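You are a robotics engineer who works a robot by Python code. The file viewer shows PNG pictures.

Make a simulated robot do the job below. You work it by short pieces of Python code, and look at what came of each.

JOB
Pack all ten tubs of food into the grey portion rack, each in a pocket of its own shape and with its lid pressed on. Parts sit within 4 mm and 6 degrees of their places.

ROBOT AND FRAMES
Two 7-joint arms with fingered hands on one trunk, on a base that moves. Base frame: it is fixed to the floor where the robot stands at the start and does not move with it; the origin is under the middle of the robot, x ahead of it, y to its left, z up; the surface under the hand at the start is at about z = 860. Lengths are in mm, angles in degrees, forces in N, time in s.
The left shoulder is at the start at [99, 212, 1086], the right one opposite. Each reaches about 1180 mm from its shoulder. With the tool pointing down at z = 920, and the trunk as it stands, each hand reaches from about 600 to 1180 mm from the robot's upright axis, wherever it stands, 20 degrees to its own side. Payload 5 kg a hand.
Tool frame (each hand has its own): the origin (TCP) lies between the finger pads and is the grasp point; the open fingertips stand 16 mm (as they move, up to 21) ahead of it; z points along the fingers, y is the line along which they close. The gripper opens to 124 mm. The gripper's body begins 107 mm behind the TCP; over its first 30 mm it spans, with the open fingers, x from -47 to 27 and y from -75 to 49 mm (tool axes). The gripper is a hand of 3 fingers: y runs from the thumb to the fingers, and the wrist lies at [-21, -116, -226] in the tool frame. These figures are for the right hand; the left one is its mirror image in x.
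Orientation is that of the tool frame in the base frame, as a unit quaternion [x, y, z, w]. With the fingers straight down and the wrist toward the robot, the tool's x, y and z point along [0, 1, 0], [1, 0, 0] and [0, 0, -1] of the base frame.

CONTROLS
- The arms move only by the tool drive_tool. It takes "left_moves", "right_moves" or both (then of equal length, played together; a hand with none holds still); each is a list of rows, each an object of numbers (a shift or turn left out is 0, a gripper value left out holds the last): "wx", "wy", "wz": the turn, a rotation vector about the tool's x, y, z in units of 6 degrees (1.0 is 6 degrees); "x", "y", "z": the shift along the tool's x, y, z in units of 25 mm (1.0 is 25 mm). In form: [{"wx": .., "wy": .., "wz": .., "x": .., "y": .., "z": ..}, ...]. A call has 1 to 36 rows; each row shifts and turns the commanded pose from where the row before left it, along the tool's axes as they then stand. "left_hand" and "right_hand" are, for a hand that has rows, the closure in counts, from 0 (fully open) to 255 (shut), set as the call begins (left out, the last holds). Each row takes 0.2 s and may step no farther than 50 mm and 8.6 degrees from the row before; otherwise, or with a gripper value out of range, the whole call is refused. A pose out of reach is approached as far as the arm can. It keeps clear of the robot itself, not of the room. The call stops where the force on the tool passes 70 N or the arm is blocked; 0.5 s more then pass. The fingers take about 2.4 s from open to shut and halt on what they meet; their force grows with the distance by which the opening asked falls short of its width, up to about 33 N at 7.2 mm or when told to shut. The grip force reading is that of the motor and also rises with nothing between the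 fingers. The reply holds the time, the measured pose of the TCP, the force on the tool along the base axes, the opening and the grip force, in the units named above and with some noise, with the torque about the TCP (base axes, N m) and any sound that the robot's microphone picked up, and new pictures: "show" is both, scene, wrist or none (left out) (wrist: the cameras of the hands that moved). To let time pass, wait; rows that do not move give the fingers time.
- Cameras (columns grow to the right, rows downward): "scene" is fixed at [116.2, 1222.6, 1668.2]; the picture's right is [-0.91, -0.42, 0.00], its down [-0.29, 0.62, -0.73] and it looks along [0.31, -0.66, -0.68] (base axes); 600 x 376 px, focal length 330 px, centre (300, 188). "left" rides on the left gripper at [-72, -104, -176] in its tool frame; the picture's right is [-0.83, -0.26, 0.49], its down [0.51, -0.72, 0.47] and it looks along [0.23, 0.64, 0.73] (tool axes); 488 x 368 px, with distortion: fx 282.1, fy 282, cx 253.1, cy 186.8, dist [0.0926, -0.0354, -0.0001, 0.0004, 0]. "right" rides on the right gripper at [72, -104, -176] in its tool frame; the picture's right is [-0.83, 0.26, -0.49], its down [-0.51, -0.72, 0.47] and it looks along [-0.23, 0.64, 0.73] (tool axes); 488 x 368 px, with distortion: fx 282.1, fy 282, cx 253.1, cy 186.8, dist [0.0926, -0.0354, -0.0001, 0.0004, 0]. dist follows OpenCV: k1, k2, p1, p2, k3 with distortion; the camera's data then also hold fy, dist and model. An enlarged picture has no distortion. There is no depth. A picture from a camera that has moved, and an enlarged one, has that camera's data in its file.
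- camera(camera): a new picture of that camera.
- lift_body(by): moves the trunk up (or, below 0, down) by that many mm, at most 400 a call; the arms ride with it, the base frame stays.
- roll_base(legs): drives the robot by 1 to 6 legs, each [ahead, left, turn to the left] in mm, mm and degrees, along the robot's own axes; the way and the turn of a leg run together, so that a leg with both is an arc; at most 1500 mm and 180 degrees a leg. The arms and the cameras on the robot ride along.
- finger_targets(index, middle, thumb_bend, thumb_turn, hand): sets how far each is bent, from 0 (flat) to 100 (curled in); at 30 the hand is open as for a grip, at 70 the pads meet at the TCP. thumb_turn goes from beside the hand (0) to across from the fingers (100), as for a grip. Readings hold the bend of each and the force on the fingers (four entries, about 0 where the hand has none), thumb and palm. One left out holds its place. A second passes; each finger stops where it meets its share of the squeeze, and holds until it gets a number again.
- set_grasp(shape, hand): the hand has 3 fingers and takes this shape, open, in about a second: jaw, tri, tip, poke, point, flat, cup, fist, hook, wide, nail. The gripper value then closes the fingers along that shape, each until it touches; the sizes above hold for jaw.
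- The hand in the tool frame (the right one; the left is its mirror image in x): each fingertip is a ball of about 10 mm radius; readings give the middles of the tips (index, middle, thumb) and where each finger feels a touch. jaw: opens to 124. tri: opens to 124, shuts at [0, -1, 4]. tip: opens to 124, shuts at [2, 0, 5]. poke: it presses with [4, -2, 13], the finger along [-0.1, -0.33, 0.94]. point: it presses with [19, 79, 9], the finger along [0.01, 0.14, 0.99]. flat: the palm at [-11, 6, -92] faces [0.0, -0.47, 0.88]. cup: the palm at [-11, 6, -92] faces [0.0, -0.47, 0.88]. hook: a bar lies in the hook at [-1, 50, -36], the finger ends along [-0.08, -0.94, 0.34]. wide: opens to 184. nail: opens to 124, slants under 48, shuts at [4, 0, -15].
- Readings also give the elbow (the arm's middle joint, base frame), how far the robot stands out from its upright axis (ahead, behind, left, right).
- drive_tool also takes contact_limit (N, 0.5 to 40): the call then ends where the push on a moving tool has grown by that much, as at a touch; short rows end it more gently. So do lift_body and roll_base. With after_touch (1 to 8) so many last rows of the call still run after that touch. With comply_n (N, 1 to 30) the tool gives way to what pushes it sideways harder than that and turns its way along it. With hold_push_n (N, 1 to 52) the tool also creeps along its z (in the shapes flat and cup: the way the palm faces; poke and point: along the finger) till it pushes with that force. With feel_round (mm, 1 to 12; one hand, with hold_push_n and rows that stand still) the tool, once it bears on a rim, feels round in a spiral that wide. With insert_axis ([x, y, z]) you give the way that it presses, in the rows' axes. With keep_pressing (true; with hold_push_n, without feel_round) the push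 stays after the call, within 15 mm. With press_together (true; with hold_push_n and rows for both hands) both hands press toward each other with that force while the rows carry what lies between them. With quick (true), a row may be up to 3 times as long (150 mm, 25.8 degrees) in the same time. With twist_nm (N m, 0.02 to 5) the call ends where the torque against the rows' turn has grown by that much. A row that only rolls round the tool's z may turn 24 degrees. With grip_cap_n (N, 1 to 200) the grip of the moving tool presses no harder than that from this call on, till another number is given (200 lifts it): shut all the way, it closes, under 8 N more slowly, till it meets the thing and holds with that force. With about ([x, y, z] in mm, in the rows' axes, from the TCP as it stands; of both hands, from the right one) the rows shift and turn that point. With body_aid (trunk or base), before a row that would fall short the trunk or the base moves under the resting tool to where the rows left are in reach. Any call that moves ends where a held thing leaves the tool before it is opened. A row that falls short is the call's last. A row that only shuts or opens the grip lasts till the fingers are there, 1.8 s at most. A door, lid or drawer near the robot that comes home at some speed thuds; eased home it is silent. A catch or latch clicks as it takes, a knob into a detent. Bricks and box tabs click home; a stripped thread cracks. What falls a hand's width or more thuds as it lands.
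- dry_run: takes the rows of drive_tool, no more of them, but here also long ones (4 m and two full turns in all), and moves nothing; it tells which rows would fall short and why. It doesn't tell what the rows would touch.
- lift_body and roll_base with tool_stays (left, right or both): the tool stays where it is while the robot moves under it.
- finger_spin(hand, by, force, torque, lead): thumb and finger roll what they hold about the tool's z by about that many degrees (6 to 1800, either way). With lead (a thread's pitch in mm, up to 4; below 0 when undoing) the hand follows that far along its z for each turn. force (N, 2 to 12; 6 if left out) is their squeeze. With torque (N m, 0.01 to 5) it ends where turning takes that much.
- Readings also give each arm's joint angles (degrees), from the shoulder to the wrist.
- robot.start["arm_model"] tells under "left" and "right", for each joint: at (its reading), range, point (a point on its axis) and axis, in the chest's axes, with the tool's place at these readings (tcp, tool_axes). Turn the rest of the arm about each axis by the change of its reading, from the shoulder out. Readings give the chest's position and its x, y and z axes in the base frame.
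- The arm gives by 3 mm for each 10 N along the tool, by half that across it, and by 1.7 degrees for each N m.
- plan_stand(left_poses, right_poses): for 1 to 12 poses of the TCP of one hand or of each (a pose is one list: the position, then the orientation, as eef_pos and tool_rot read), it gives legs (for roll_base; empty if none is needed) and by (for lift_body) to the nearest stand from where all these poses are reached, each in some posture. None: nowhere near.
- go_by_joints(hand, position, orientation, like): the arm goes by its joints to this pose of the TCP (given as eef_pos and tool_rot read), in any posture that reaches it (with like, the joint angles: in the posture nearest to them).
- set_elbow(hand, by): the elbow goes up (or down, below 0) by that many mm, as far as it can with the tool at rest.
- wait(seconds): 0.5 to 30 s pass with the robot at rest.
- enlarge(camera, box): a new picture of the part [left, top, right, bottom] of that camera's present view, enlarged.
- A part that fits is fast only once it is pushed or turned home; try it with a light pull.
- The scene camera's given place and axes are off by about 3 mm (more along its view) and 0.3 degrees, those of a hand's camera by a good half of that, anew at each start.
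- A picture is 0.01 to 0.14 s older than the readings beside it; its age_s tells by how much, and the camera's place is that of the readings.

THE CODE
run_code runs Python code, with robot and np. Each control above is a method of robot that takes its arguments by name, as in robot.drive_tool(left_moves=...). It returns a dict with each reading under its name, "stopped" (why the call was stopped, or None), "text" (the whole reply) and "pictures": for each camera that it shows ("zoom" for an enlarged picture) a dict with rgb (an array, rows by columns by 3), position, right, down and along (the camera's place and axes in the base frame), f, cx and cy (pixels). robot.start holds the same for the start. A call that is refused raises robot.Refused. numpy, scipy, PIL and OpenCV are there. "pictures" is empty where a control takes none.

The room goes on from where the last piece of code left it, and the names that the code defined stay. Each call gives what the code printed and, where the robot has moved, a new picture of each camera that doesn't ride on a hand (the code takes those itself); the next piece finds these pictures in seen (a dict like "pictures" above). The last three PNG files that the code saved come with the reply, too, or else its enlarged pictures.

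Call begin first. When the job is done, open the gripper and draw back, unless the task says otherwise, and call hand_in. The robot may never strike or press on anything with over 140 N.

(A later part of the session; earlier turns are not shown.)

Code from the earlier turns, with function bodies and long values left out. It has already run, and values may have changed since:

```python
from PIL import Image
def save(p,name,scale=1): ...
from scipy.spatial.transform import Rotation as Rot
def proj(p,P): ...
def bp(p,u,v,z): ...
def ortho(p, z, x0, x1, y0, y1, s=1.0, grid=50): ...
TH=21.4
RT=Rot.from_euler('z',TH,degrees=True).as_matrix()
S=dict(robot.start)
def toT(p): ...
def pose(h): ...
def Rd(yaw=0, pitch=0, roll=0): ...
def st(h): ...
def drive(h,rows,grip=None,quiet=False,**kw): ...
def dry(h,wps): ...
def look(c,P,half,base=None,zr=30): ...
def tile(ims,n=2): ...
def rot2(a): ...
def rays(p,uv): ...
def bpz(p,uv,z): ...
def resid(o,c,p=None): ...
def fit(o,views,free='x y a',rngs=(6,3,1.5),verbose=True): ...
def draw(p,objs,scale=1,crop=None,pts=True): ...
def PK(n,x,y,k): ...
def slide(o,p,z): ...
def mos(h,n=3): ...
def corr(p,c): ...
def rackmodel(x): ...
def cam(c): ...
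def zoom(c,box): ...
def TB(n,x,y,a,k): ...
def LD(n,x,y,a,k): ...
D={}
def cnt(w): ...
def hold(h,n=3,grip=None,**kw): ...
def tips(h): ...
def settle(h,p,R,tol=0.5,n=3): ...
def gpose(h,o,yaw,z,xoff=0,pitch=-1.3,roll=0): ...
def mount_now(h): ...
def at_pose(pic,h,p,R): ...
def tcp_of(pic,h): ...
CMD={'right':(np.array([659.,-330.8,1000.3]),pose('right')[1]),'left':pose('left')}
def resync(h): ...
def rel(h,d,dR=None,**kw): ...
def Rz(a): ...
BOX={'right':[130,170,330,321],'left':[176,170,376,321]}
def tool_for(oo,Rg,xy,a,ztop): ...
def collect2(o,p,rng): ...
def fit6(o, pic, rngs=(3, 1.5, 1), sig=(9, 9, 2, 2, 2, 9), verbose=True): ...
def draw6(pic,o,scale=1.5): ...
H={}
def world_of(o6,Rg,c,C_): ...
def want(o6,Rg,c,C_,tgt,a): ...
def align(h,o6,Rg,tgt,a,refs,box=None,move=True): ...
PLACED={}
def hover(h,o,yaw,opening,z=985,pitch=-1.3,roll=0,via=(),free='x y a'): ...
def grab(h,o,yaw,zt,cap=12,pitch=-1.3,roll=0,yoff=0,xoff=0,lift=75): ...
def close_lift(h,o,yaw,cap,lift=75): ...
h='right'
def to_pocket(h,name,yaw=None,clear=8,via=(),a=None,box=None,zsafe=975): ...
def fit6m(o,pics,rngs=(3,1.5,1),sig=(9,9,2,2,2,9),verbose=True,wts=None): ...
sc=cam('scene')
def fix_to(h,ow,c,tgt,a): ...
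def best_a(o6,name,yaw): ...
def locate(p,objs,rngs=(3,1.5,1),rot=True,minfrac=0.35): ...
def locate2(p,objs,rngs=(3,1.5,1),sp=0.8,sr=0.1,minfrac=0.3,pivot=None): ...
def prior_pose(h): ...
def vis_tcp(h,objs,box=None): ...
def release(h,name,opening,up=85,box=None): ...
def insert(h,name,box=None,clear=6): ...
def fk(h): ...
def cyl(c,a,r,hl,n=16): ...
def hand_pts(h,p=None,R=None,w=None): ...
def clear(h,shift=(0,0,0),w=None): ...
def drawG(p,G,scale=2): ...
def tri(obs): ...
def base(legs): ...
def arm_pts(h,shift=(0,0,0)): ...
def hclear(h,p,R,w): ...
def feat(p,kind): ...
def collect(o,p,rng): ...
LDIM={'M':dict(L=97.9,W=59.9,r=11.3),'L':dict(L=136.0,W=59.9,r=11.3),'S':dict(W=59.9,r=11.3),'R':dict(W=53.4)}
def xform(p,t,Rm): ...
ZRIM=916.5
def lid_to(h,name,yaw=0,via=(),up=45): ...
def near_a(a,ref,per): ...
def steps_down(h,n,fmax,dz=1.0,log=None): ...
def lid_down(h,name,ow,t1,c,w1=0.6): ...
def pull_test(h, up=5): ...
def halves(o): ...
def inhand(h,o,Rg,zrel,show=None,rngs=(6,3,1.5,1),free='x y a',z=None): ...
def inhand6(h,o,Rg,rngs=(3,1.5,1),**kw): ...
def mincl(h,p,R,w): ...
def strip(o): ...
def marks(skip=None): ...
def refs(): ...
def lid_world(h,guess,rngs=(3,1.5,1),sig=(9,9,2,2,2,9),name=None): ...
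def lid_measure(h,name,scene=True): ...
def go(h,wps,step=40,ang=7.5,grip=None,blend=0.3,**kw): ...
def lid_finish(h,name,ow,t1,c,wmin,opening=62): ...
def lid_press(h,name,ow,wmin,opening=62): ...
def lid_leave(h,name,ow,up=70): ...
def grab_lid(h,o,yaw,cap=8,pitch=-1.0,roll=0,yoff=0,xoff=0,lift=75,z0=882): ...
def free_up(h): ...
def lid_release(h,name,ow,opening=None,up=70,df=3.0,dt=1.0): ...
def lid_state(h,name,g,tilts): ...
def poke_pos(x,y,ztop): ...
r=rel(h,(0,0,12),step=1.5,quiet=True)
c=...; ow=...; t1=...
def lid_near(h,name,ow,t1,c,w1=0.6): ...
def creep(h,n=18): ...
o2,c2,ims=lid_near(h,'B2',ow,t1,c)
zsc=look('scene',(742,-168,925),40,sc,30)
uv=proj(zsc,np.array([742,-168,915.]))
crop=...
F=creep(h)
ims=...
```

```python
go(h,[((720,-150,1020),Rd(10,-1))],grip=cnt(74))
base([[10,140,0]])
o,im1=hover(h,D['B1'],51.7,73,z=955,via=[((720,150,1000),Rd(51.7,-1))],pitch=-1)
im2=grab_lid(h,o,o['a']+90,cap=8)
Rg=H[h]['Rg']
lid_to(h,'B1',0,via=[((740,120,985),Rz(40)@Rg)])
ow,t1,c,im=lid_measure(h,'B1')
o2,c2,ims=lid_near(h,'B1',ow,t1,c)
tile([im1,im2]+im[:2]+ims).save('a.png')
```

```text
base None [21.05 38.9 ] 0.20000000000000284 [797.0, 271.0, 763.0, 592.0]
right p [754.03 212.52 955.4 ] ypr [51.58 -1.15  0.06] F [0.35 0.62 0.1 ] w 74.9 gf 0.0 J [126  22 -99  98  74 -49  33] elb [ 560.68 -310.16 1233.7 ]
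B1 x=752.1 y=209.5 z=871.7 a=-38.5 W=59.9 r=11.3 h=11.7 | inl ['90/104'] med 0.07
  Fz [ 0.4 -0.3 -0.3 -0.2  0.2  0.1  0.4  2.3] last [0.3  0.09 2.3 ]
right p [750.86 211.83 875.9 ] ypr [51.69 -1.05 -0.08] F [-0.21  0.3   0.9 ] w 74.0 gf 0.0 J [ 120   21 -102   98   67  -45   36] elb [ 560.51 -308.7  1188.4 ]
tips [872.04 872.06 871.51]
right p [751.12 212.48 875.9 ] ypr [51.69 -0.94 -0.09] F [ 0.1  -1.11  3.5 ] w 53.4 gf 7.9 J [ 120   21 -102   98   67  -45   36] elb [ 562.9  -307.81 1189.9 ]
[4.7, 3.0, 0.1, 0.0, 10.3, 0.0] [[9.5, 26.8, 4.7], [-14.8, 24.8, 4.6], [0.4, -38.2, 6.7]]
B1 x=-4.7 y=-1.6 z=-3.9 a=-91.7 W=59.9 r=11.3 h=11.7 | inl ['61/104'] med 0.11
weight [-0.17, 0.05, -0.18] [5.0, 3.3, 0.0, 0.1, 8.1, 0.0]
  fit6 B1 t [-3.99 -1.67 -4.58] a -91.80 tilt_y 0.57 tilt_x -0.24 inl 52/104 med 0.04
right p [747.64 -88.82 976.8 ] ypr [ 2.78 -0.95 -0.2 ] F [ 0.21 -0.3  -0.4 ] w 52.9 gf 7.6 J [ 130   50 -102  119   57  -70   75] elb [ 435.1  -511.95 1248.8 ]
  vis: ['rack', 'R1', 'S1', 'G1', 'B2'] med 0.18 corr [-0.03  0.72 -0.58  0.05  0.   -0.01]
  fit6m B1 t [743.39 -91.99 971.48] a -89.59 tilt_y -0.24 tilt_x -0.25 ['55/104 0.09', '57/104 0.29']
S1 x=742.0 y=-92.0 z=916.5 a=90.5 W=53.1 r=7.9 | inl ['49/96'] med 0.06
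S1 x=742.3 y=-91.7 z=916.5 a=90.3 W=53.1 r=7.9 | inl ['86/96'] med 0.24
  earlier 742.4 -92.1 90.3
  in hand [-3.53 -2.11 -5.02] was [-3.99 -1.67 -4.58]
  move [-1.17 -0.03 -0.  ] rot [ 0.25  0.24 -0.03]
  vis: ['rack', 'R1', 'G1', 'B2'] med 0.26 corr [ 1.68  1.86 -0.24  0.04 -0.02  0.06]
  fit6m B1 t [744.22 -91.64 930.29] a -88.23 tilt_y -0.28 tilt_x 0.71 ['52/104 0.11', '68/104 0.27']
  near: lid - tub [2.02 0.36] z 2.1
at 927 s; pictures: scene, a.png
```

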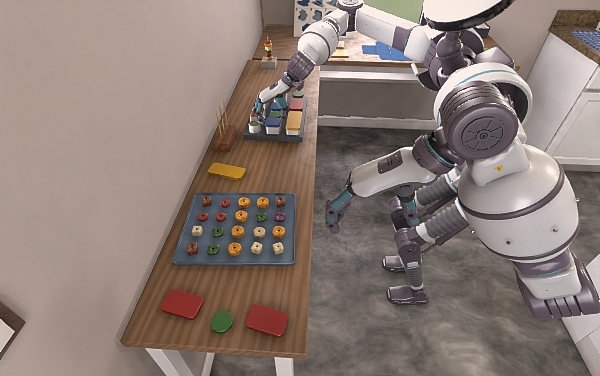

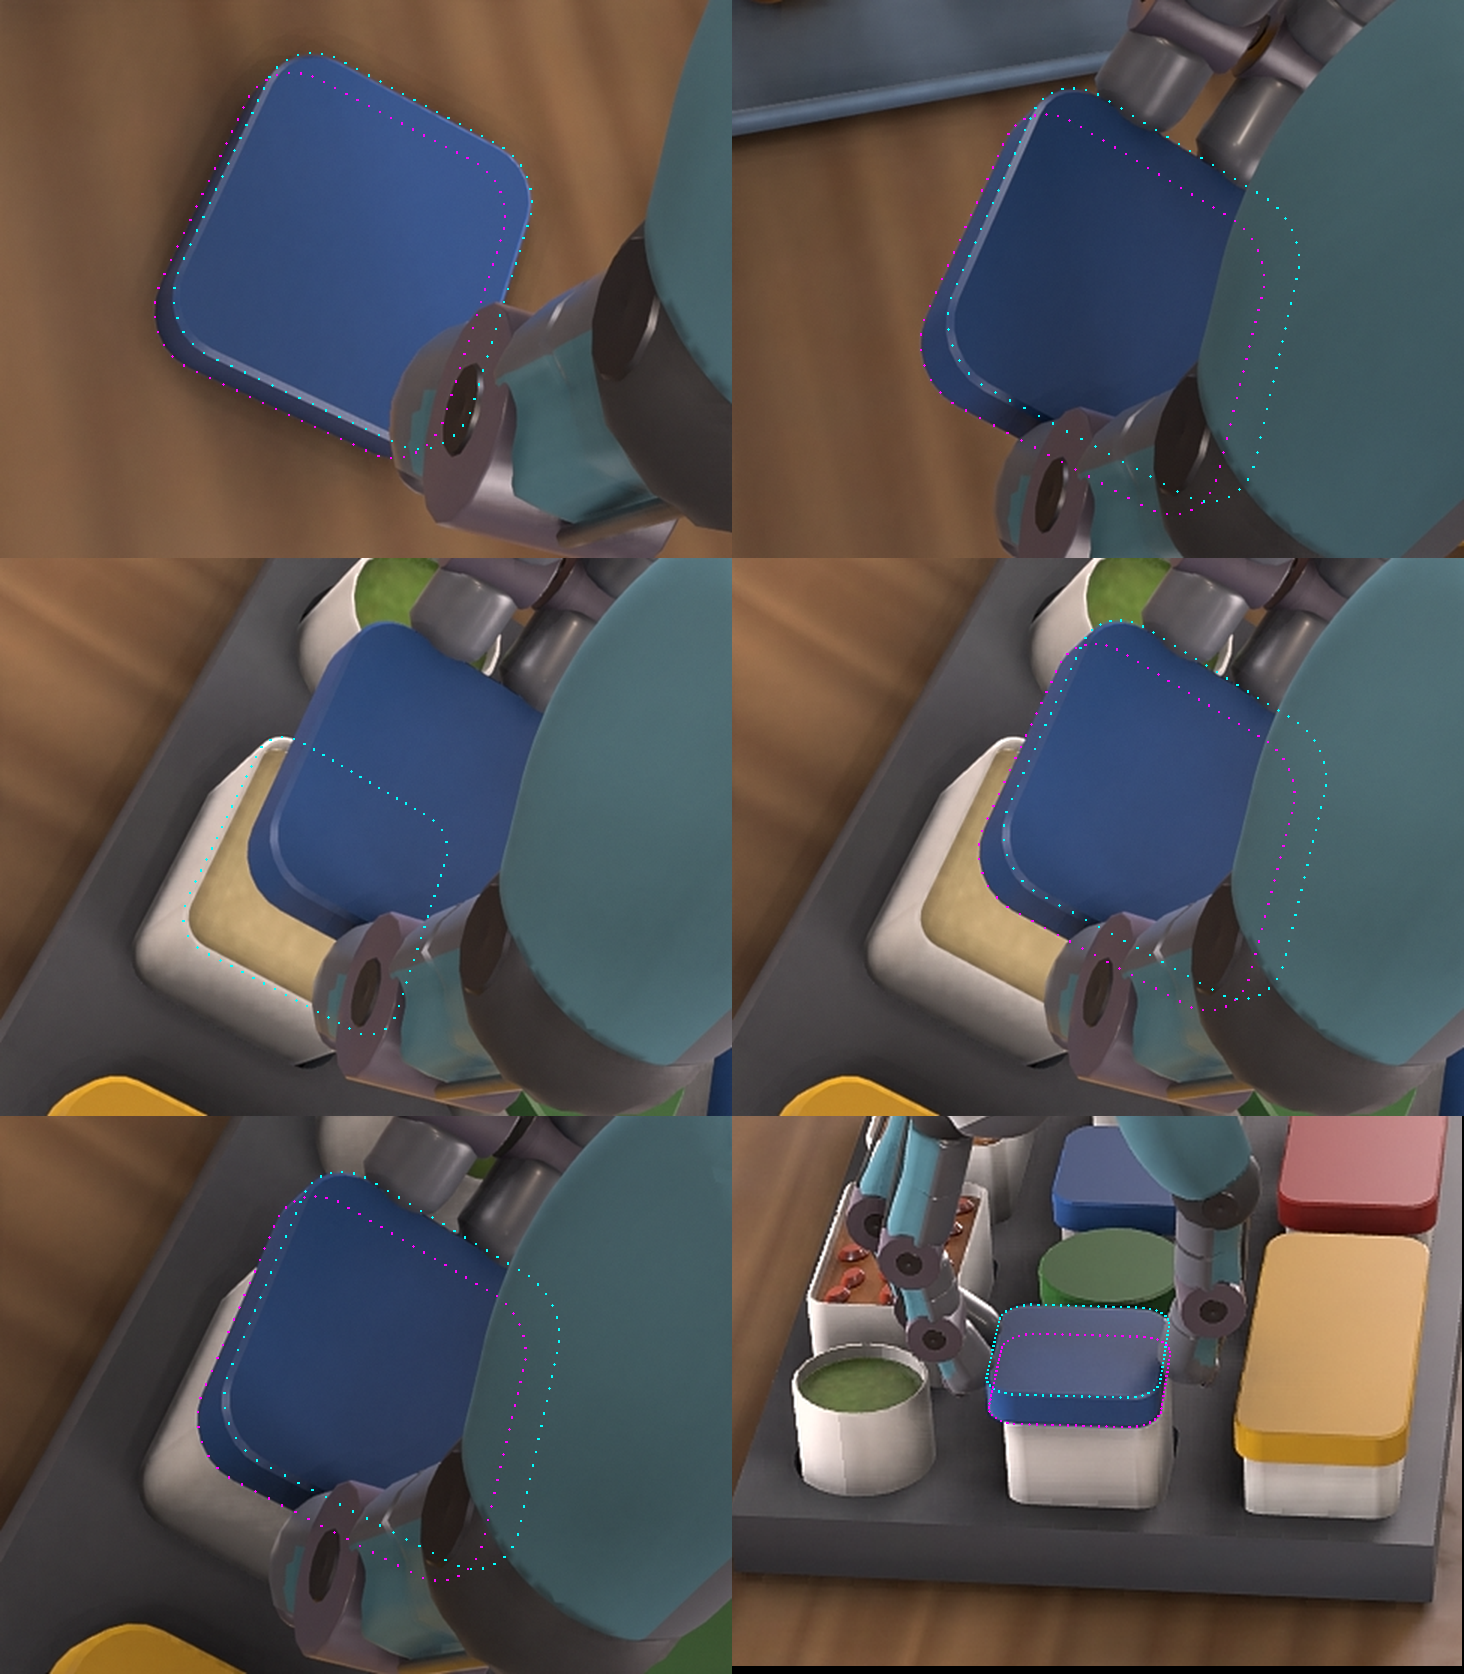

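```python
def lid_refine(h,name,o2,c2,n=4):
    xy,a=H[h]['xy'],H[h]['a']; ims=[]
    for i in range(n):
        e=o2['t6'][:2]-xy; ea=0 if a is None else o2['a']-a
        if np.abs(e).max()<0.5 and abs(ea)<(0.9 if o2.get('sq') else 0.45) and np.abs(o2['tilt']).max()<1.2: return True,o2,ims
        Rw=o2['Rm']; tilt=Rot.from_matrix(Rz(o2['a'])@Rw.T).as_rotvec()
        dR=Rz(-ea*0.85)@Rot.from_rotvec(tilt*0.5).as_matrix()
        d=np.r_[xy,o2['z']]-dR@(o2['t6']-c2)-c2; print('  fix',d,'yaw %.2f'%-ea); rel(h,d*[0.9,0.9,0],dR,quiet=True); hold(h,2)
        g=dict(o2,x=xy[0],y=xy[1],Rm=Rz(o2['a'] if a is None else a))
        o2,c2,ims=lid_world(h,g,rngs=(2.5,1.2,1),sig=(2,2,0.7,1,1,2),name=name); print('  near: lid - tub',o2['t6'][:2]-xy)
    return np.abs(o2['t6'][:2]-xy).max()<0.7,o2,ims
def lid_complete(h,name,o2,c2,wmin):
    ok,o2,ims=lid_refine(h,name,o2,c2); H[h]['o2']=o2
    if not ok: print('NOT ALIGNED'); return ims
    F=creep(h)
    if len(F)<13: print('CAUGHT'); return ims+[draw(zoom(h,BOX[h]),[],1.5),draw(look('scene',(o2['x'],o2['y'],930),40,sc,30),[],1.2)]
    return ims+lid_press(h,name,o2,wmin)
ims=lid_complete(h,'B1',o2,c2,0.8); tile(ims).save('a.png')
```

```text
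fix [-1.95 -0.4  -0.03] yaw -1.39
  vis: ['rack', 'R1', 'G1', 'B2'] med 0.10 corr [ 1.4   1.7  -0.45  0.05 -0.02  0.04]
  fit6m B1 t [742.1  -92.01 930.11] a -89.75 tilt_y -0.18 tilt_x 0.36 ['53/104 0.09', '65/104 0.29']
  near: lid - tub [-0.1  -0.01]
  Fz [-0.  -0.  -0.4 -0.2 -0.4  0.1 -0.2 -0.1  0.2 -0.1  0.8  0.9  3.4  4.   5.5  7.3] last [ 0.01 -0.45  7.26] travel 13.1
  Fz [ 7.1  9.3 10.4 12.6 13.2 14.3 16.3 16.1 17.6] last [ 0.3  -0.22 17.62]
  [10.6, 6.4, 0.0, 0.0, 16.9, 0.0] 52.9 travel 16.2
  pull: bears 1.07 N
STOPPED: stopped in row 11 (right hand): the force on the tool changed by as much as was asked; the commanded pose now lies on the row's line, as far along as the tool got
  back down [0.05, -0.2, 1.4]
  bend [55.0, 55.0, 51.0, 100.0] [[8.0, 32.9, 4.8], [-14.6, 33.5, 5.0], [-0.3, -43.9, 4.0]] [4.0, 3.7, 0.1, 0.1, 7.2, 0.0]
  after [53.0, 52.0, 50.0, 100.0] [[7.7, 37.3, 4.7], [-15.0, 37.8, 5.1], [-1.3, -43.6, 3.9]] [0.1, 0.1, 0.0, 0.1, 1.1, 0.0] [-1.48, -0.09, 0.0] [None, None, [-0.1, -32.5, 4.6]]
  vis: ['rack', 'R1', 'B2'] med 0.19 corr [ 0.27  0.53 -0.17 -0.    0.    0.05]
  fit6m B1 t [742.5  -92.18 919.28] a -90.04 tilt_y 0.21 tilt_x -0.02 ['90/104 0.06', '86/104 0.33']
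  lid off pocket 1.0 0.2 top 919.3
at 969 s; pictures: scene, a.png
```

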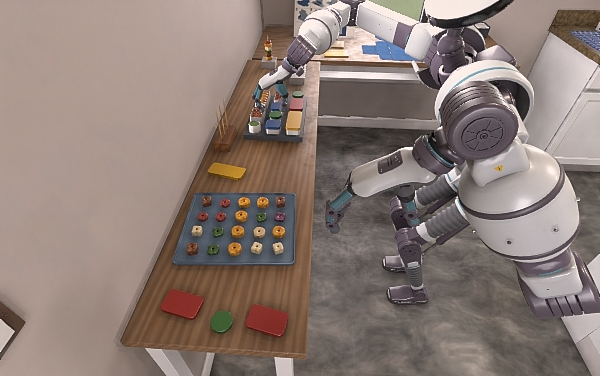

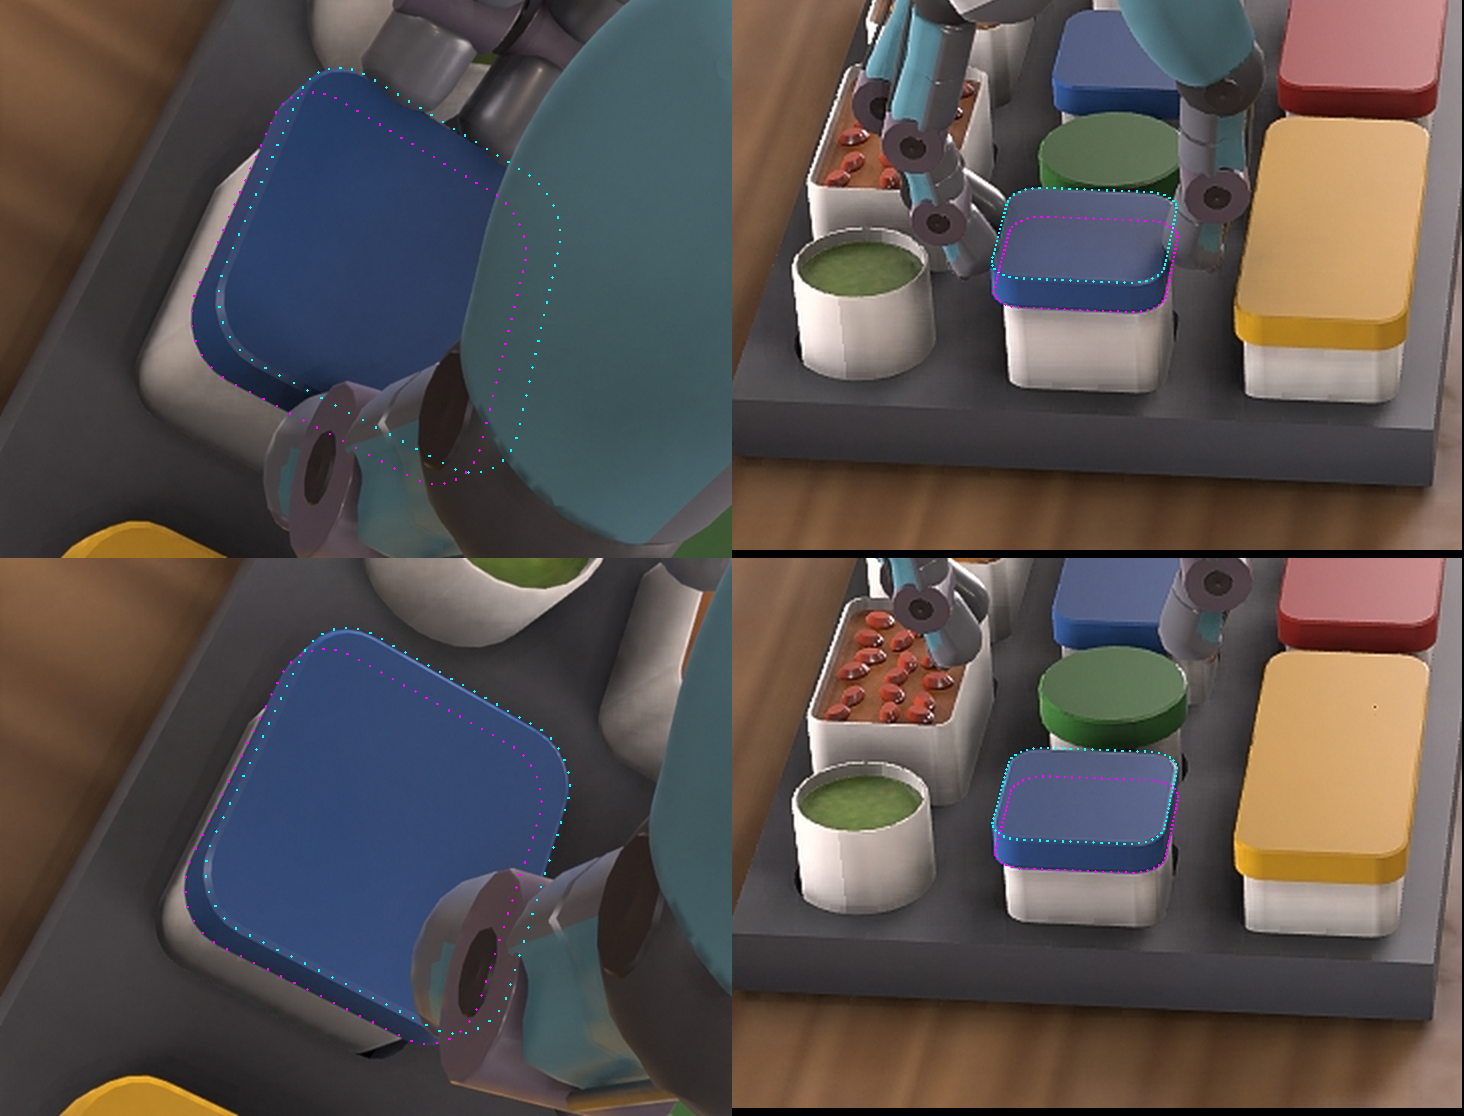

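```python
z4=zoom('scene',[150,275,300,369])
ortho(z4,870.4,560,1020,600,850,2.2,50).save('a.png')
D['D2']=strip(fit(dict(LD('D2',884,697,-14,'M'),z=870.4,h=11.7,**LDIM['M']),[z4],'x y a',(8,4,2,1)))
D['G3']=strip(fit(dict(LD('G3',773,737,0,'R'),z=870.4,h=11.7,**LDIM['R']),[z4],'x y a',(8,4,2,1)))
D['D3']=strip(fit(dict(LD('D3',662,724,-12,'M'),z=870.4,h=11.7,**LDIM['M']),[z4],'x y a',(8,4,2,1)))
for k in('D2','G3','D3'): D[k]['z']=871.7
s0=robot.start['pictures']['scene']; s0=toT(s0)
for uv in[(553,298),(600,253),(600,376),(520,160)]: print(uv,[bp(s0,*uv,z) for z in(0,450,900)])
z5=zoom('scene',[400,220,600,345]); save(z5,'b.png',1.5); save(cam('left'),'c.png',1.5); st('left')
```

```text
D2 x=879.5 y=695.8 z=870.4 a=-11.8 L=97.9 W=59.9 r=11.3 h=11.7 | inl ['142/142'] med 0.05
G3 x=767.2 y=734.8 z=870.4 a=0.0 W=53.4 r=10.0 h=11.7 | inl ['80/80'] med 0.09
D3 x=656.3 y=722.9 z=870.4 a=-12.1 L=97.9 W=59.9 r=11.3 h=11.7 | inl ['142/142'] med 0.09
(553, 298) [array([-764.02,  101.07,    0.  ]), array([-408.4 ,  369.43,  450.  ]), array([-52.79, 637.79, 900.  ])]
(600, 253) [array([-1197.33,  -224.46,     0.  ]), array([-724.83,  131.71,  450.  ]), array([-252.33,  487.88,  900.  ])]
(600, 376) [array([-788.22,  487.6 ,   -0.  ]), array([-426.08,  651.69,  450.  ]), array([-63.93, 815.78, 900.  ])]
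(520, 160) [array([-1095.38, -1135.55,     0.  ]), array([-650.38, -533.61,  450.  ]), array([-205.38,   68.33,  900.  ])]
left p [ 441.89  675.65 1198.2 ] ypr [-0.12  4.86  0.01] F [ 0.43 -0.28  0.  ] w 123.4 gf 0.0 J [  12   72   69  115   86 -110    8] elb [  74.02  715.09 1083.4 ]
at 969 s; pictures: a.png, b.png, c.png
```

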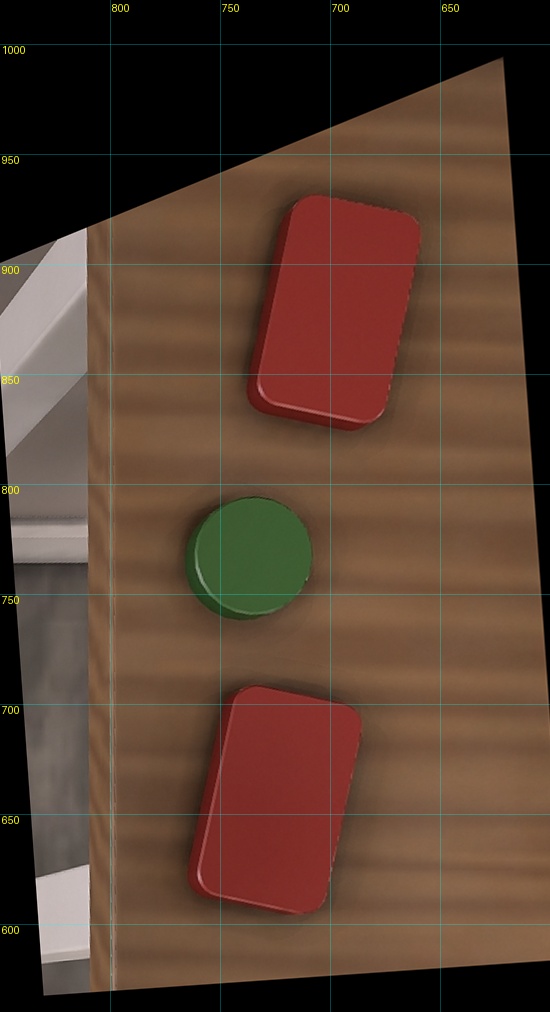

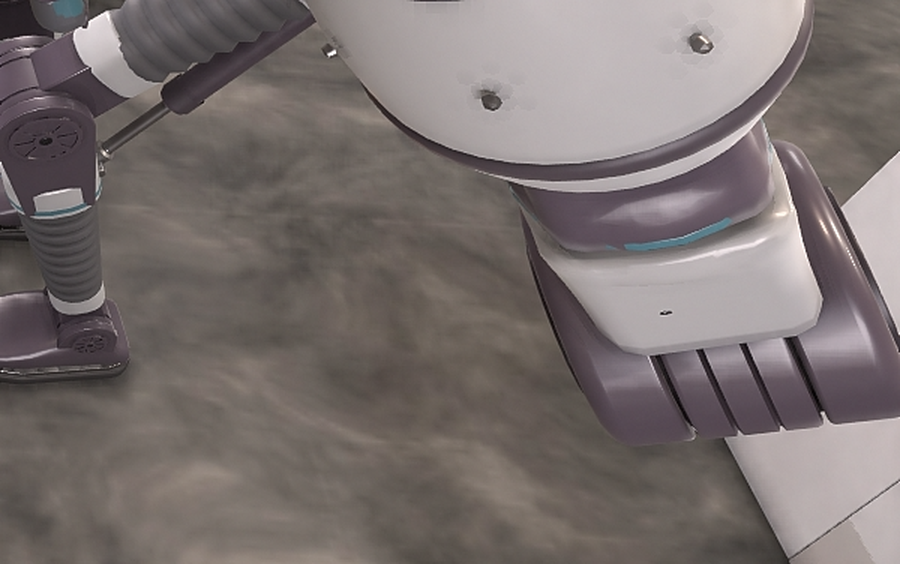

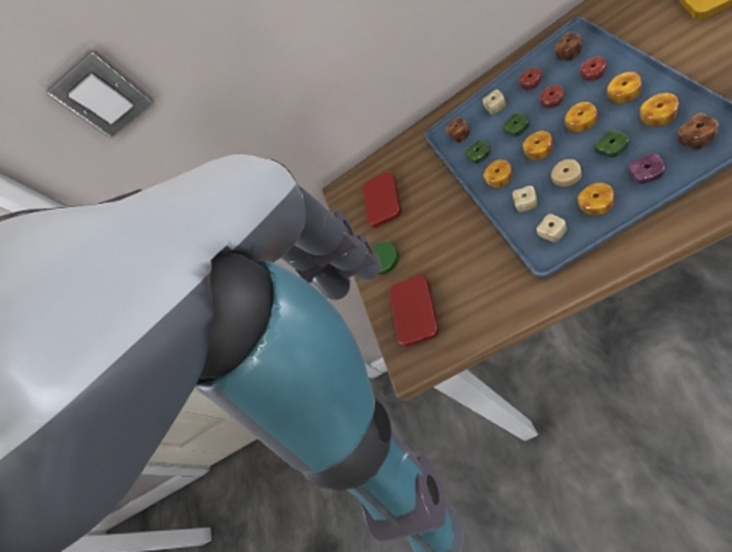

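```python
resync('left'); w=((480,700,1230),Rd(55,-10)); t=dry('left',[w]); print(t.split('\n')[0])
if not t.startswith('every'):
    w=((520,650,1230),Rd(35,-5)); t=dry('left',[w]); print(t.split('\n')[0])
if t.startswith('every'): go('left',[w]); st('left')
pl=cam('left'); save(pl,'a.png',2); ortho(pl,0,-400,1100,700,2600,0.5,200).save('b.png')
```

```text
every row is in reach
left p [ 479.33  699.64 1230.2 ] ypr [54.9  -9.85 -0.2 ] F [ 0.57  0.1  -0.1 ] w 123.4 gf 0.0 J [   9   77   65  125   53 -115   55] elb [  86.9   724.65 1125.3 ]
at 972 s; pictures: scene, a.png, b.png
```

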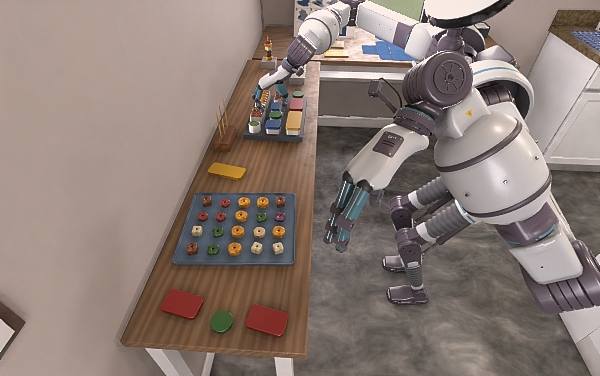

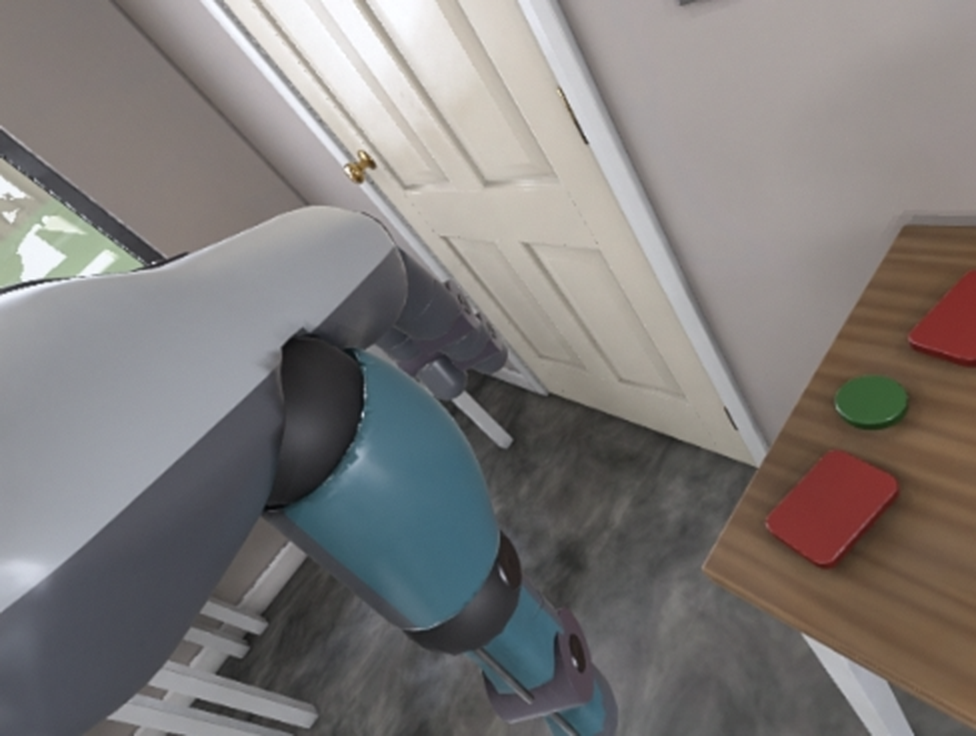

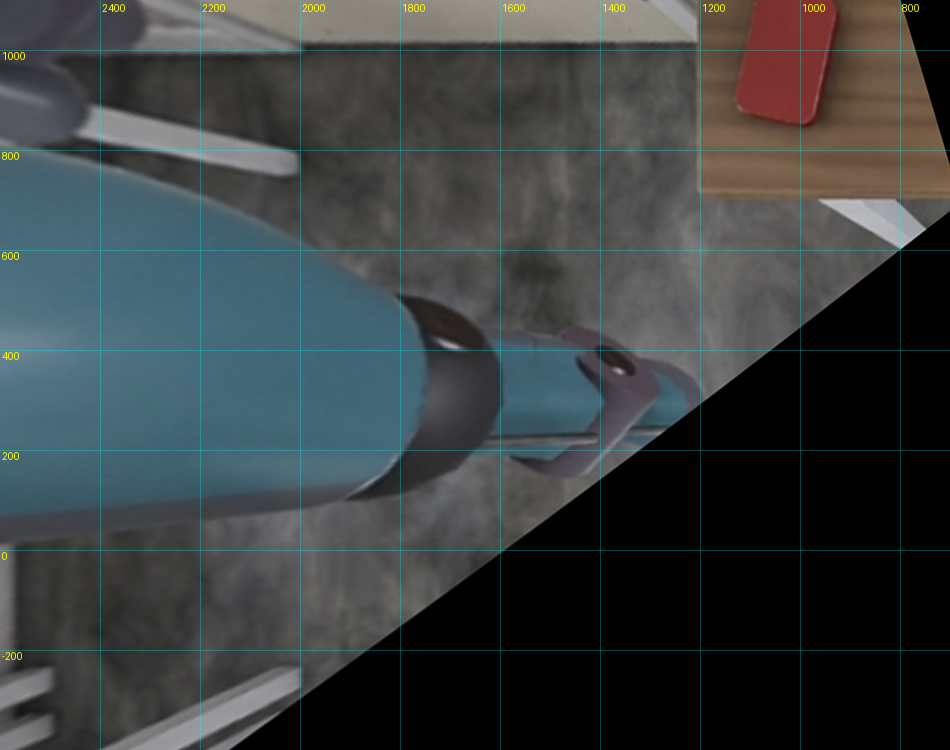

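```python
go('left',[((442,675,1200),Rd(0,5))])
def base_to(u,v):
    b=S['robot x, y, heading']; cur=(RT.T@[b[0],b[1],0])[:2]; hd=b[2]-TH; d=rot2(-hd)@(np.array([u,v])-cur)
    return base([[float(d[0]),float(d[1]),float(-hd) if abs(hd)>1.5 else 0.]])
def fetch_far(n,yaw):
    p,R=CMD[h]; b=S['robot x, y, heading']; bv=(RT.T@[b[0],b[1],0])[1]
    go(h,[((700,bv-100,1030),Rd(30,-1))],grip=cnt(74))
    base_to(20,600)
    o,im1=hover(h,D[n],yaw,73 if n[0]=='D' else 67,z=955,pitch=-1)
    im2=grab_lid(h,o,o['a']+90 if n[0]=='D' else yaw,cap=8)
    if im2 is None: return None
    go(h,[((700,560,1020),Rz(30)@H[h]['Rg'])],step=30,ang=6)
    return [im1,im2]
ims0=fetch_far('D3',78)
if ims0:
    base_to(20,-100)
    lid_to(h,'B4',0)
    ow,t1,c,im=lid_measure(h,'B4')
    o2,c2,ims=lid_near(h,'B4',ow,t1,c)
    tile(ims0+im[:2]+ims).save('a.png')
```

```text
base None [ 18.31 599.23] 0.6000000000000014 [769.0, 271.0, 762.0, 657.0]
right p [654.17 726.18 955.4 ] ypr [78.   -1.14 -0.09] F [ 1.04 -0.62 -0.5 ] w 72.5 gf 0.0 J [122  30 -96 109  89 -47   1] elb [ 530.09  176.88 1217.2 ]
D3 x=658.1 y=724.6 z=871.7 a=-12.1 L=97.9 W=59.9 r=11.3 h=11.7 | inl ['110/142'] med 0.17
  Fz [ 0.1 -0.1  0.  -0.1 -0.  -0.3 -0.6  1.4] last [-0.1  -0.14  1.42]
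right p [655.43 726.11 877.  ] ypr [77.89 -1.03 -0.08] F [-0.38  0.68  1.6 ] w 72.5 gf 0.1 J [ 118   30 -100  108   84  -42    1] elb [ 532.68  182.95 1175.3 ]
tips [873.64 872.46 873.23]
right p [655.19 725.77 877.2 ] ypr [77.89 -0.91 -0.07] F [-0.94 -1.57  2.5 ] w 54.8 gf 7.8 J [ 118   30 -100  108   84  -42    2] elb [ 538.33  185.57 1178.4 ]
[4.5, 2.6, 0.0, 0.0, 9.3, 0.0] [[7.8, 27.4, 5.0], [-15.7, 27.0, 5.1], [0.3, -33.9, 6.3]]
D3 x=-3.1 y=-2.1 z=-3.9 a=-91.1 L=97.9 W=59.9 r=11.3 h=11.7 | inl ['79/142'] med 0.22
weight [0.35, 0.05, -0.13] [4.7, 2.7, 0.0, 0.0, 7.5, 0.1]
  fit6 D3 t [-2.27 -2.07 -4.56] a -90.87 tilt_y 0.96 tilt_x 1.45 inl 81/142 med 0.07
base None [  20.86 -101.62] 0.5 [764.0, 272.0, 762.0, 614.0]
right p [ 741.41 -334.38  978.7 ] ypr [ 0.62 -0.92  0.07] F [ 0.7   0.69 -0.5 ] w 52.9 gf 8.3 J [ 128   62 -100  120   58  -67   66] elb [ 361.05 -717.08 1231.9 ]
  vis: ['rack', 'M2', 'L1', 'G1', 'B2', 'M1', 'D1', 'G2'] med 0.10 corr [-1.27  0.58 -0.85 -0.06  0.01  0.06]
  fit6m D3 t [ 739.13 -337.23  970.5 ] a -89.60 tilt_y -0.95 tilt_x -0.01 ['67/142 0.08', '103/142 0.26']
M1 x=739.7 y=-338.0 z=916.5 a=89.8 L=91.0 W=53.1 r=7.9 | inl ['51/134'] med 0.04
M1 x=740.0 y=-337.4 z=916.5 a=89.6 L=91.0 W=53.1 r=7.9 | inl ['105/134'] med 0.25
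  earlier 740.0 -338.0 89.6
  in hand [-1.64 -1.89 -6.14] was [-2.27 -2.07 -4.56]
  move [ 0.82 -0.79 -0.03] rot [ 0.01  0.95 -0.69]
  vis: ['rack', 'M2', 'L1', 'G1', 'B2', 'D1', 'G2'] med 0.11 corr [-0.76  0.87 -0.71 -0.03 -0.01  0.04]
  fit6m D3 t [ 740.45 -337.75  930.02] a -90.82 tilt_y -0.00 tilt_x -0.14 ['76/142 0.10', '91/142 0.35']
  near: lid - tub [0.62 0.25] z 1.8
at 1012 s; pictures: scene, a.png
```

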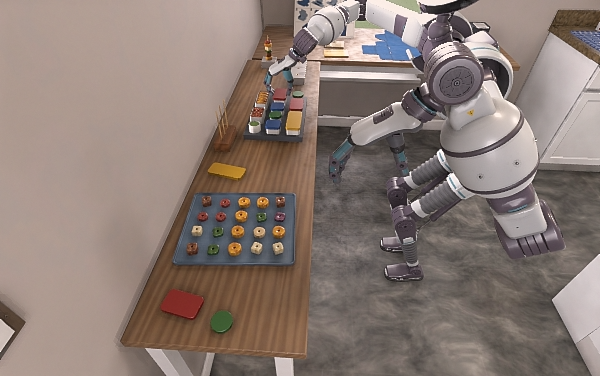

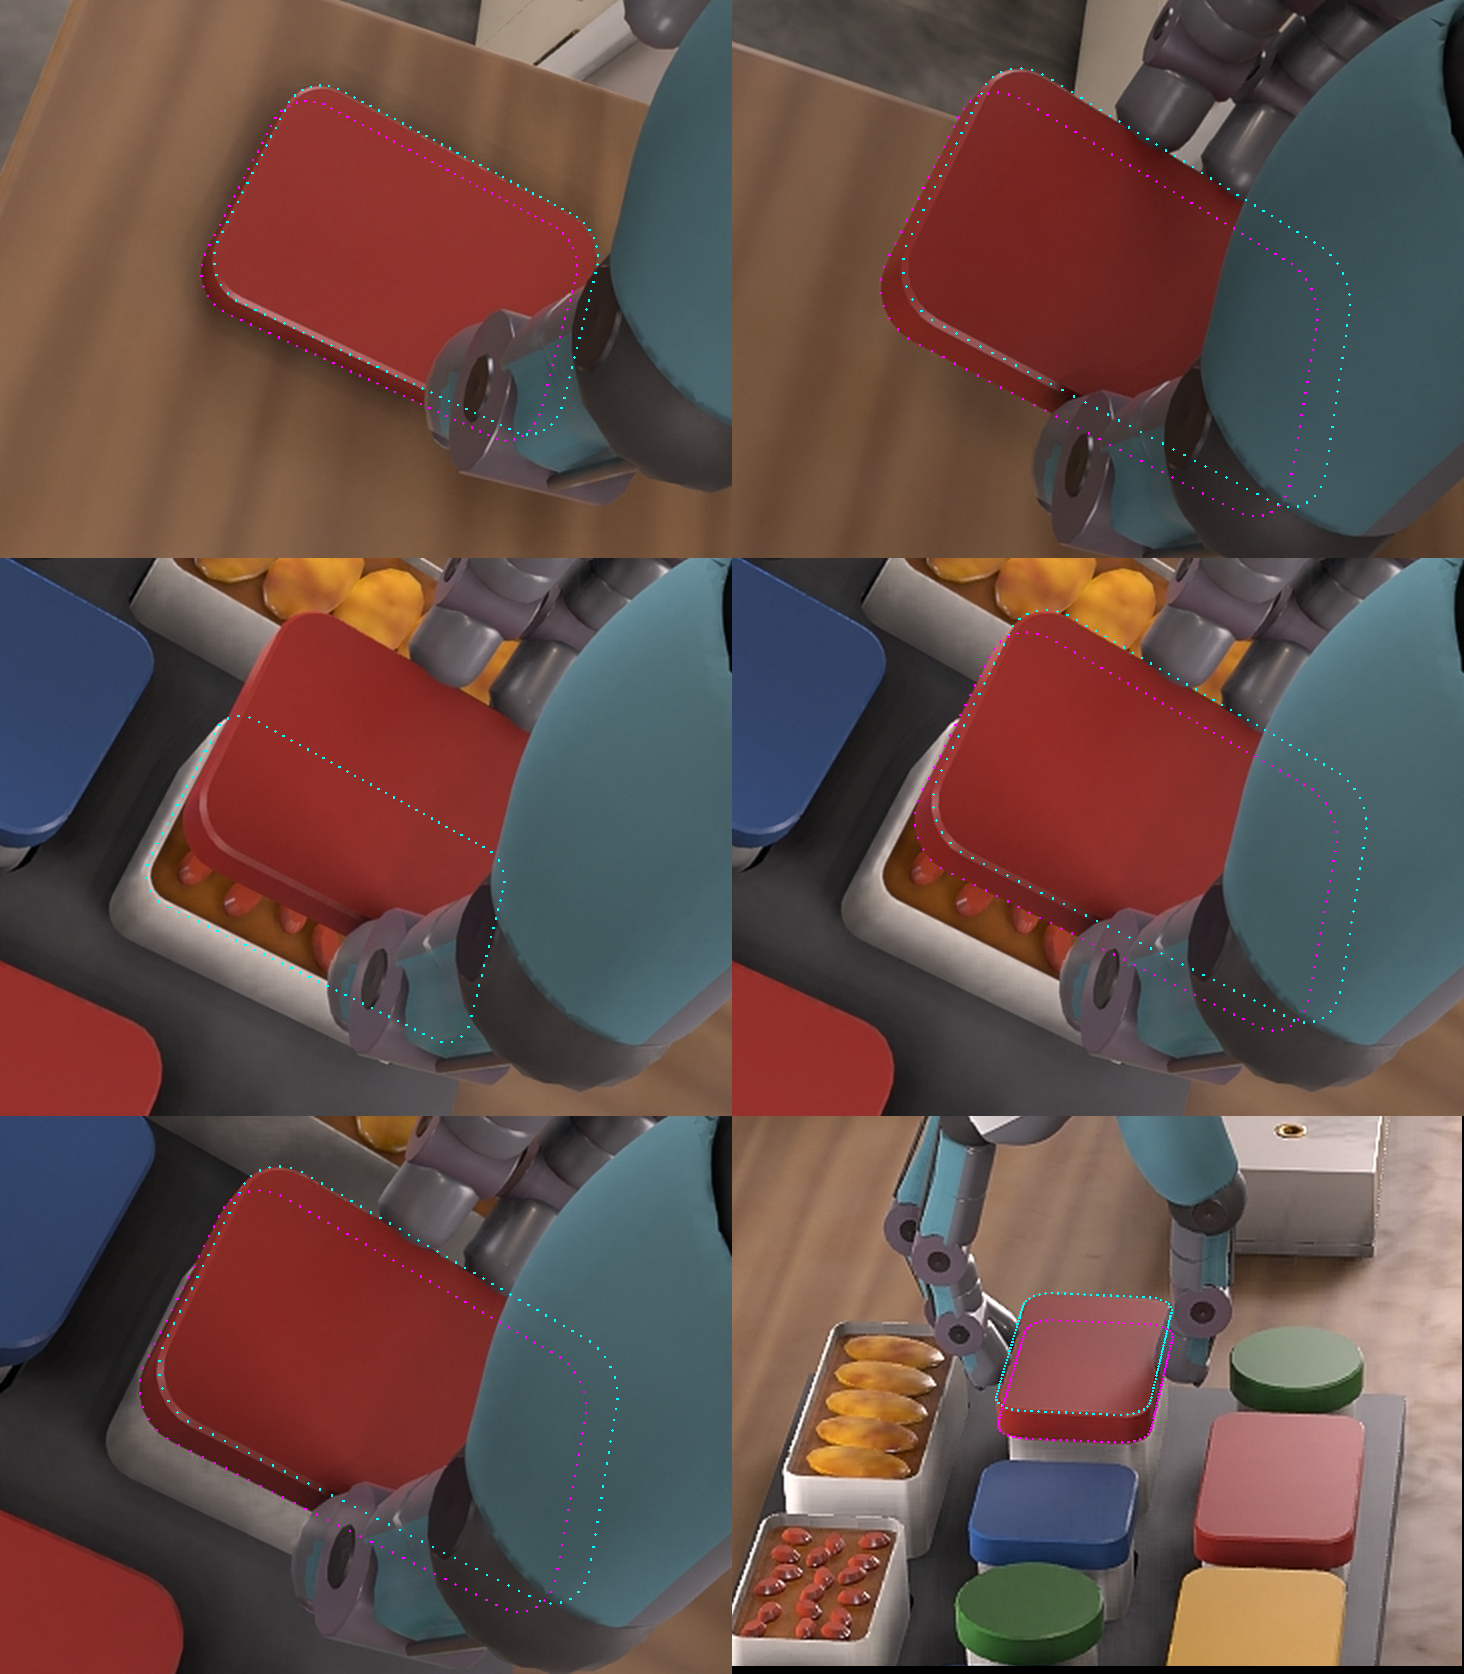

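```python
ims=lid_complete(h,'B4',o2,c2,1.5); tile(ims).save('a.png')
```

```text
fix [-0.63 -0.24  0.  ] yaw 0.54
  vis: ['rack', 'M2', 'L1', 'G1', 'B2', 'D1', 'G2'] med 0.13 corr [-1.23  0.84 -0.89 -0.07 -0.01  0.09]
  fit6m D3 t [ 739.44 -338.    929.97] a -90.29 tilt_y -0.09 tilt_x -0.13 ['76/142 0.10', '92/142 0.34']
  near: lid - tub [-0.39 -0.  ]
  Fz [-0.1 -0.   0.2  0.2  0.1  0.  -0.2 -0.6 -0.5 -0.3 -0.1  0.6  1.3  3.2  3.8  6.2  7.1] last [ 0.1  -0.97  7.1 ] travel 14.5
  Fz [ 7.6  8.6 11.  12.6 14.  14.8 16.1 16.5 18. ] last [-0.64 -2.91 17.97]
  [10.9, 5.8, 0.0, 0.1, 17.1, 0.1] 52.5 travel 17.0
  pull: bears 2.30 N
STOPPED: stopped in row 11 (right hand): the force on the tool changed by as much as was asked; the commanded pose now lies on the row's line, as far along as the tool got
  back down [0.4, 0.5, 0.85]
  bend [54.0, 53.0, 52.0, 100.0] [[7.9, 33.9, 5.1], [-14.5, 35.8, 4.6], [-0.3, -40.8, 3.9]] [5.4, 3.7, 0.0, 0.1, 8.0, 0.1]
STOPPED: stopped in row 3 (right hand): the held thing left the tool; the commanded pose is now the measured one
  after [51.0, 50.0, 52.0, 100.0] [[8.1, 38.9, 5.6], [-14.5, 40.8, 5.5], [-1.3, -41.4, 4.0]] [0.6, 0.0, 0.0, 0.1, 0.0, 0.1] [-0.28, -0.48, 0.26] [[9.1, 29.4, 4.3], None, None]
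  vis: ['rack', 'M2', 'L1', 'G1', 'B2', 'D1', 'G2'] med 0.18 corr [-1.57  0.24  0.37 -0.02 -0.01  0.01]
  fit6m D3 t [ 741.59 -338.33  919.7 ] a -89.71 tilt_y 0.93 tilt_x 0.95 ['111/142 0.12', '117/142 0.27']
  lid off pocket 0.7 0.4 top 919.7
at 1055 s; pictures: scene, a.png
```

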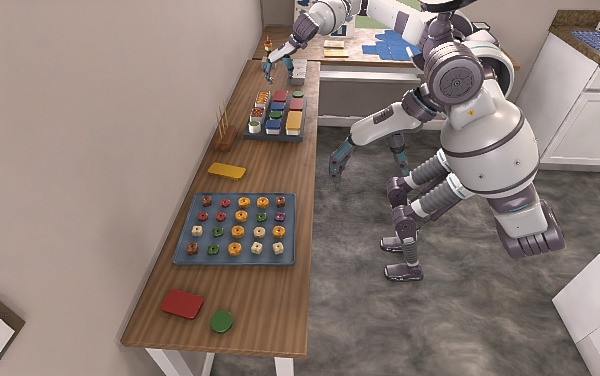

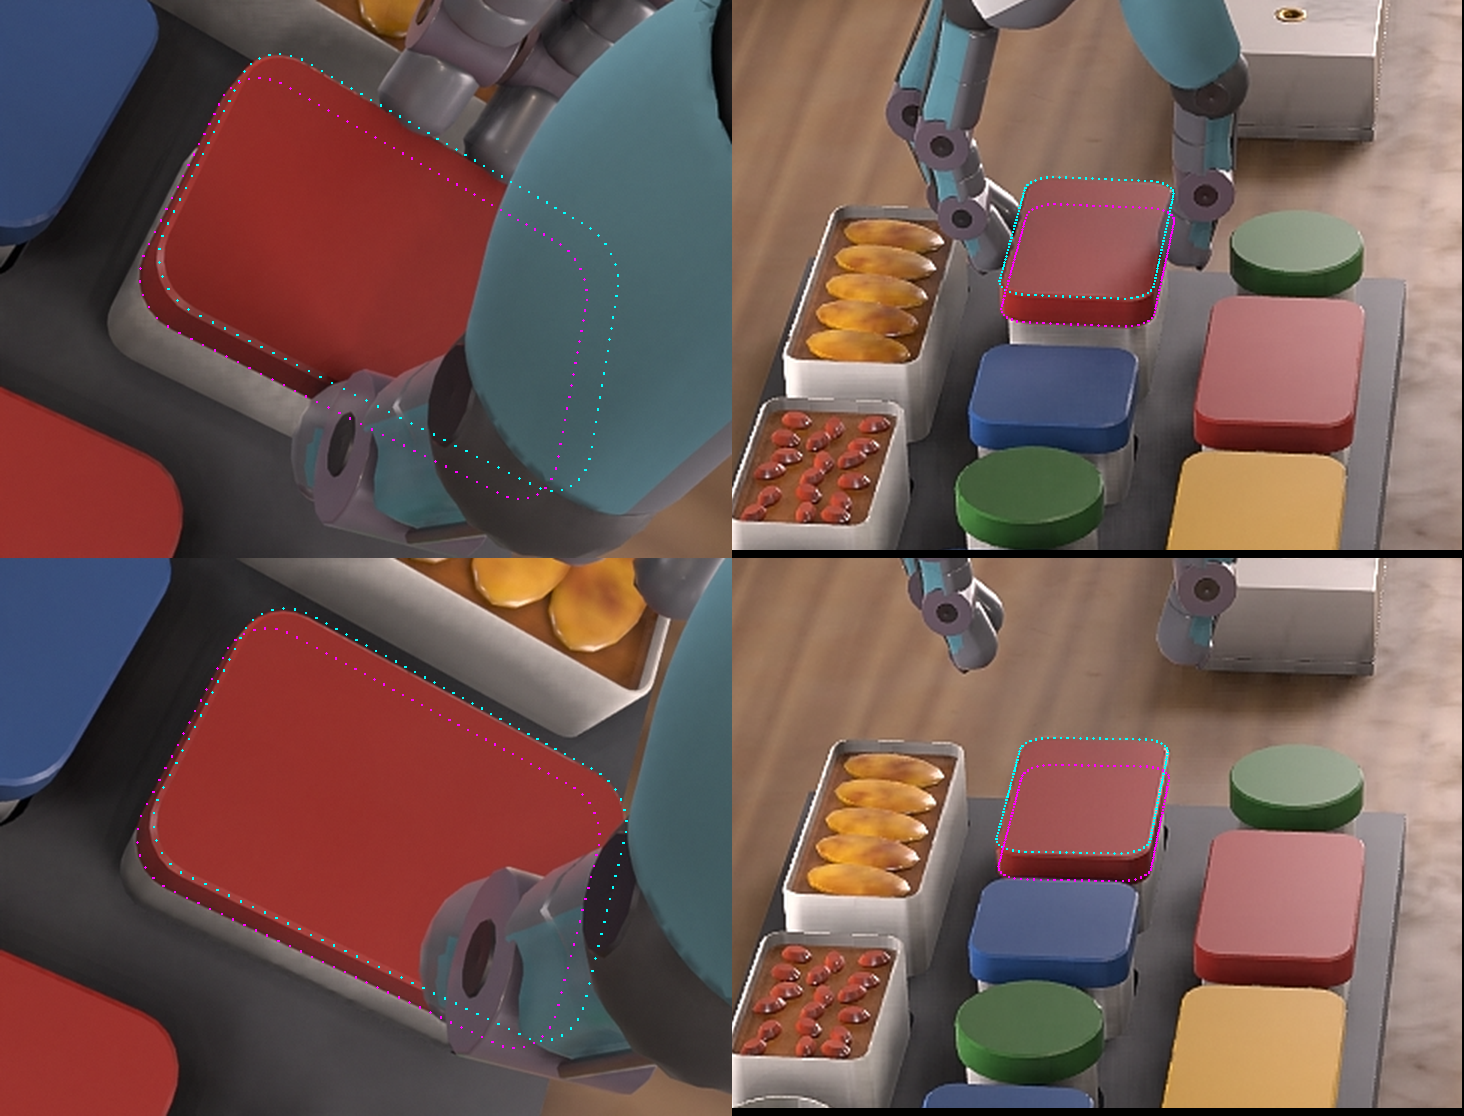

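```python
go(h,[((720,-230,1040),Rd(30,-1))],grip=cnt(74))
base_to(60,100)
p,R=gpose(h,D['Y1'],77,876,pitch=-1); print(hclear(h,p,R,74),hclear(h,p+[0,0,80],R,74))
go(h,[((780,120,1040),Rd(77,-1)),((840,165,1000),Rd(77,-1))],step=30); st(h); clear(h,(50,0,-124)); clear(h,(50,0,-45))
```

```text
base None [58.84 99.17] 0.7000000000000028 [787.0, 271.0, 763.0, 668.0]
{'wall': 67, 'wristc': 125, 'sk2': ('flange', 69), 'sk3': ('flange', 32)} {'wall': 67, 'wristc': 125}
right p [841.82 163.84 997.4 ] ypr [77.09 -1.03 -0.08] F [ 0.13  0.06 -0.2 ] w 74.4 gf 0.1 J [122  30 -90  88 105 -55 -22] elb [ 576.12 -316.   1212.4 ]
  wall: {'fing': 73, 'thumb': 111, 'palm': 70, 'flange': 67, 'cam': 191, 'wrist': 62, 'fore': 103}
   sk2 {'flange': 68, 'wrist': 49, 'fore': 56}
   sk3 {'thumb': 85, 'palm': 61, 'flange': 32, 'wrist': 28, 'fore': 58}
  wall: {'fing': 73, 'thumb': 111, 'palm': 70, 'flange': 67, 'cam': 191, 'wrist': 62, 'fore': 103}
at 1063 s; pictures: scene
```

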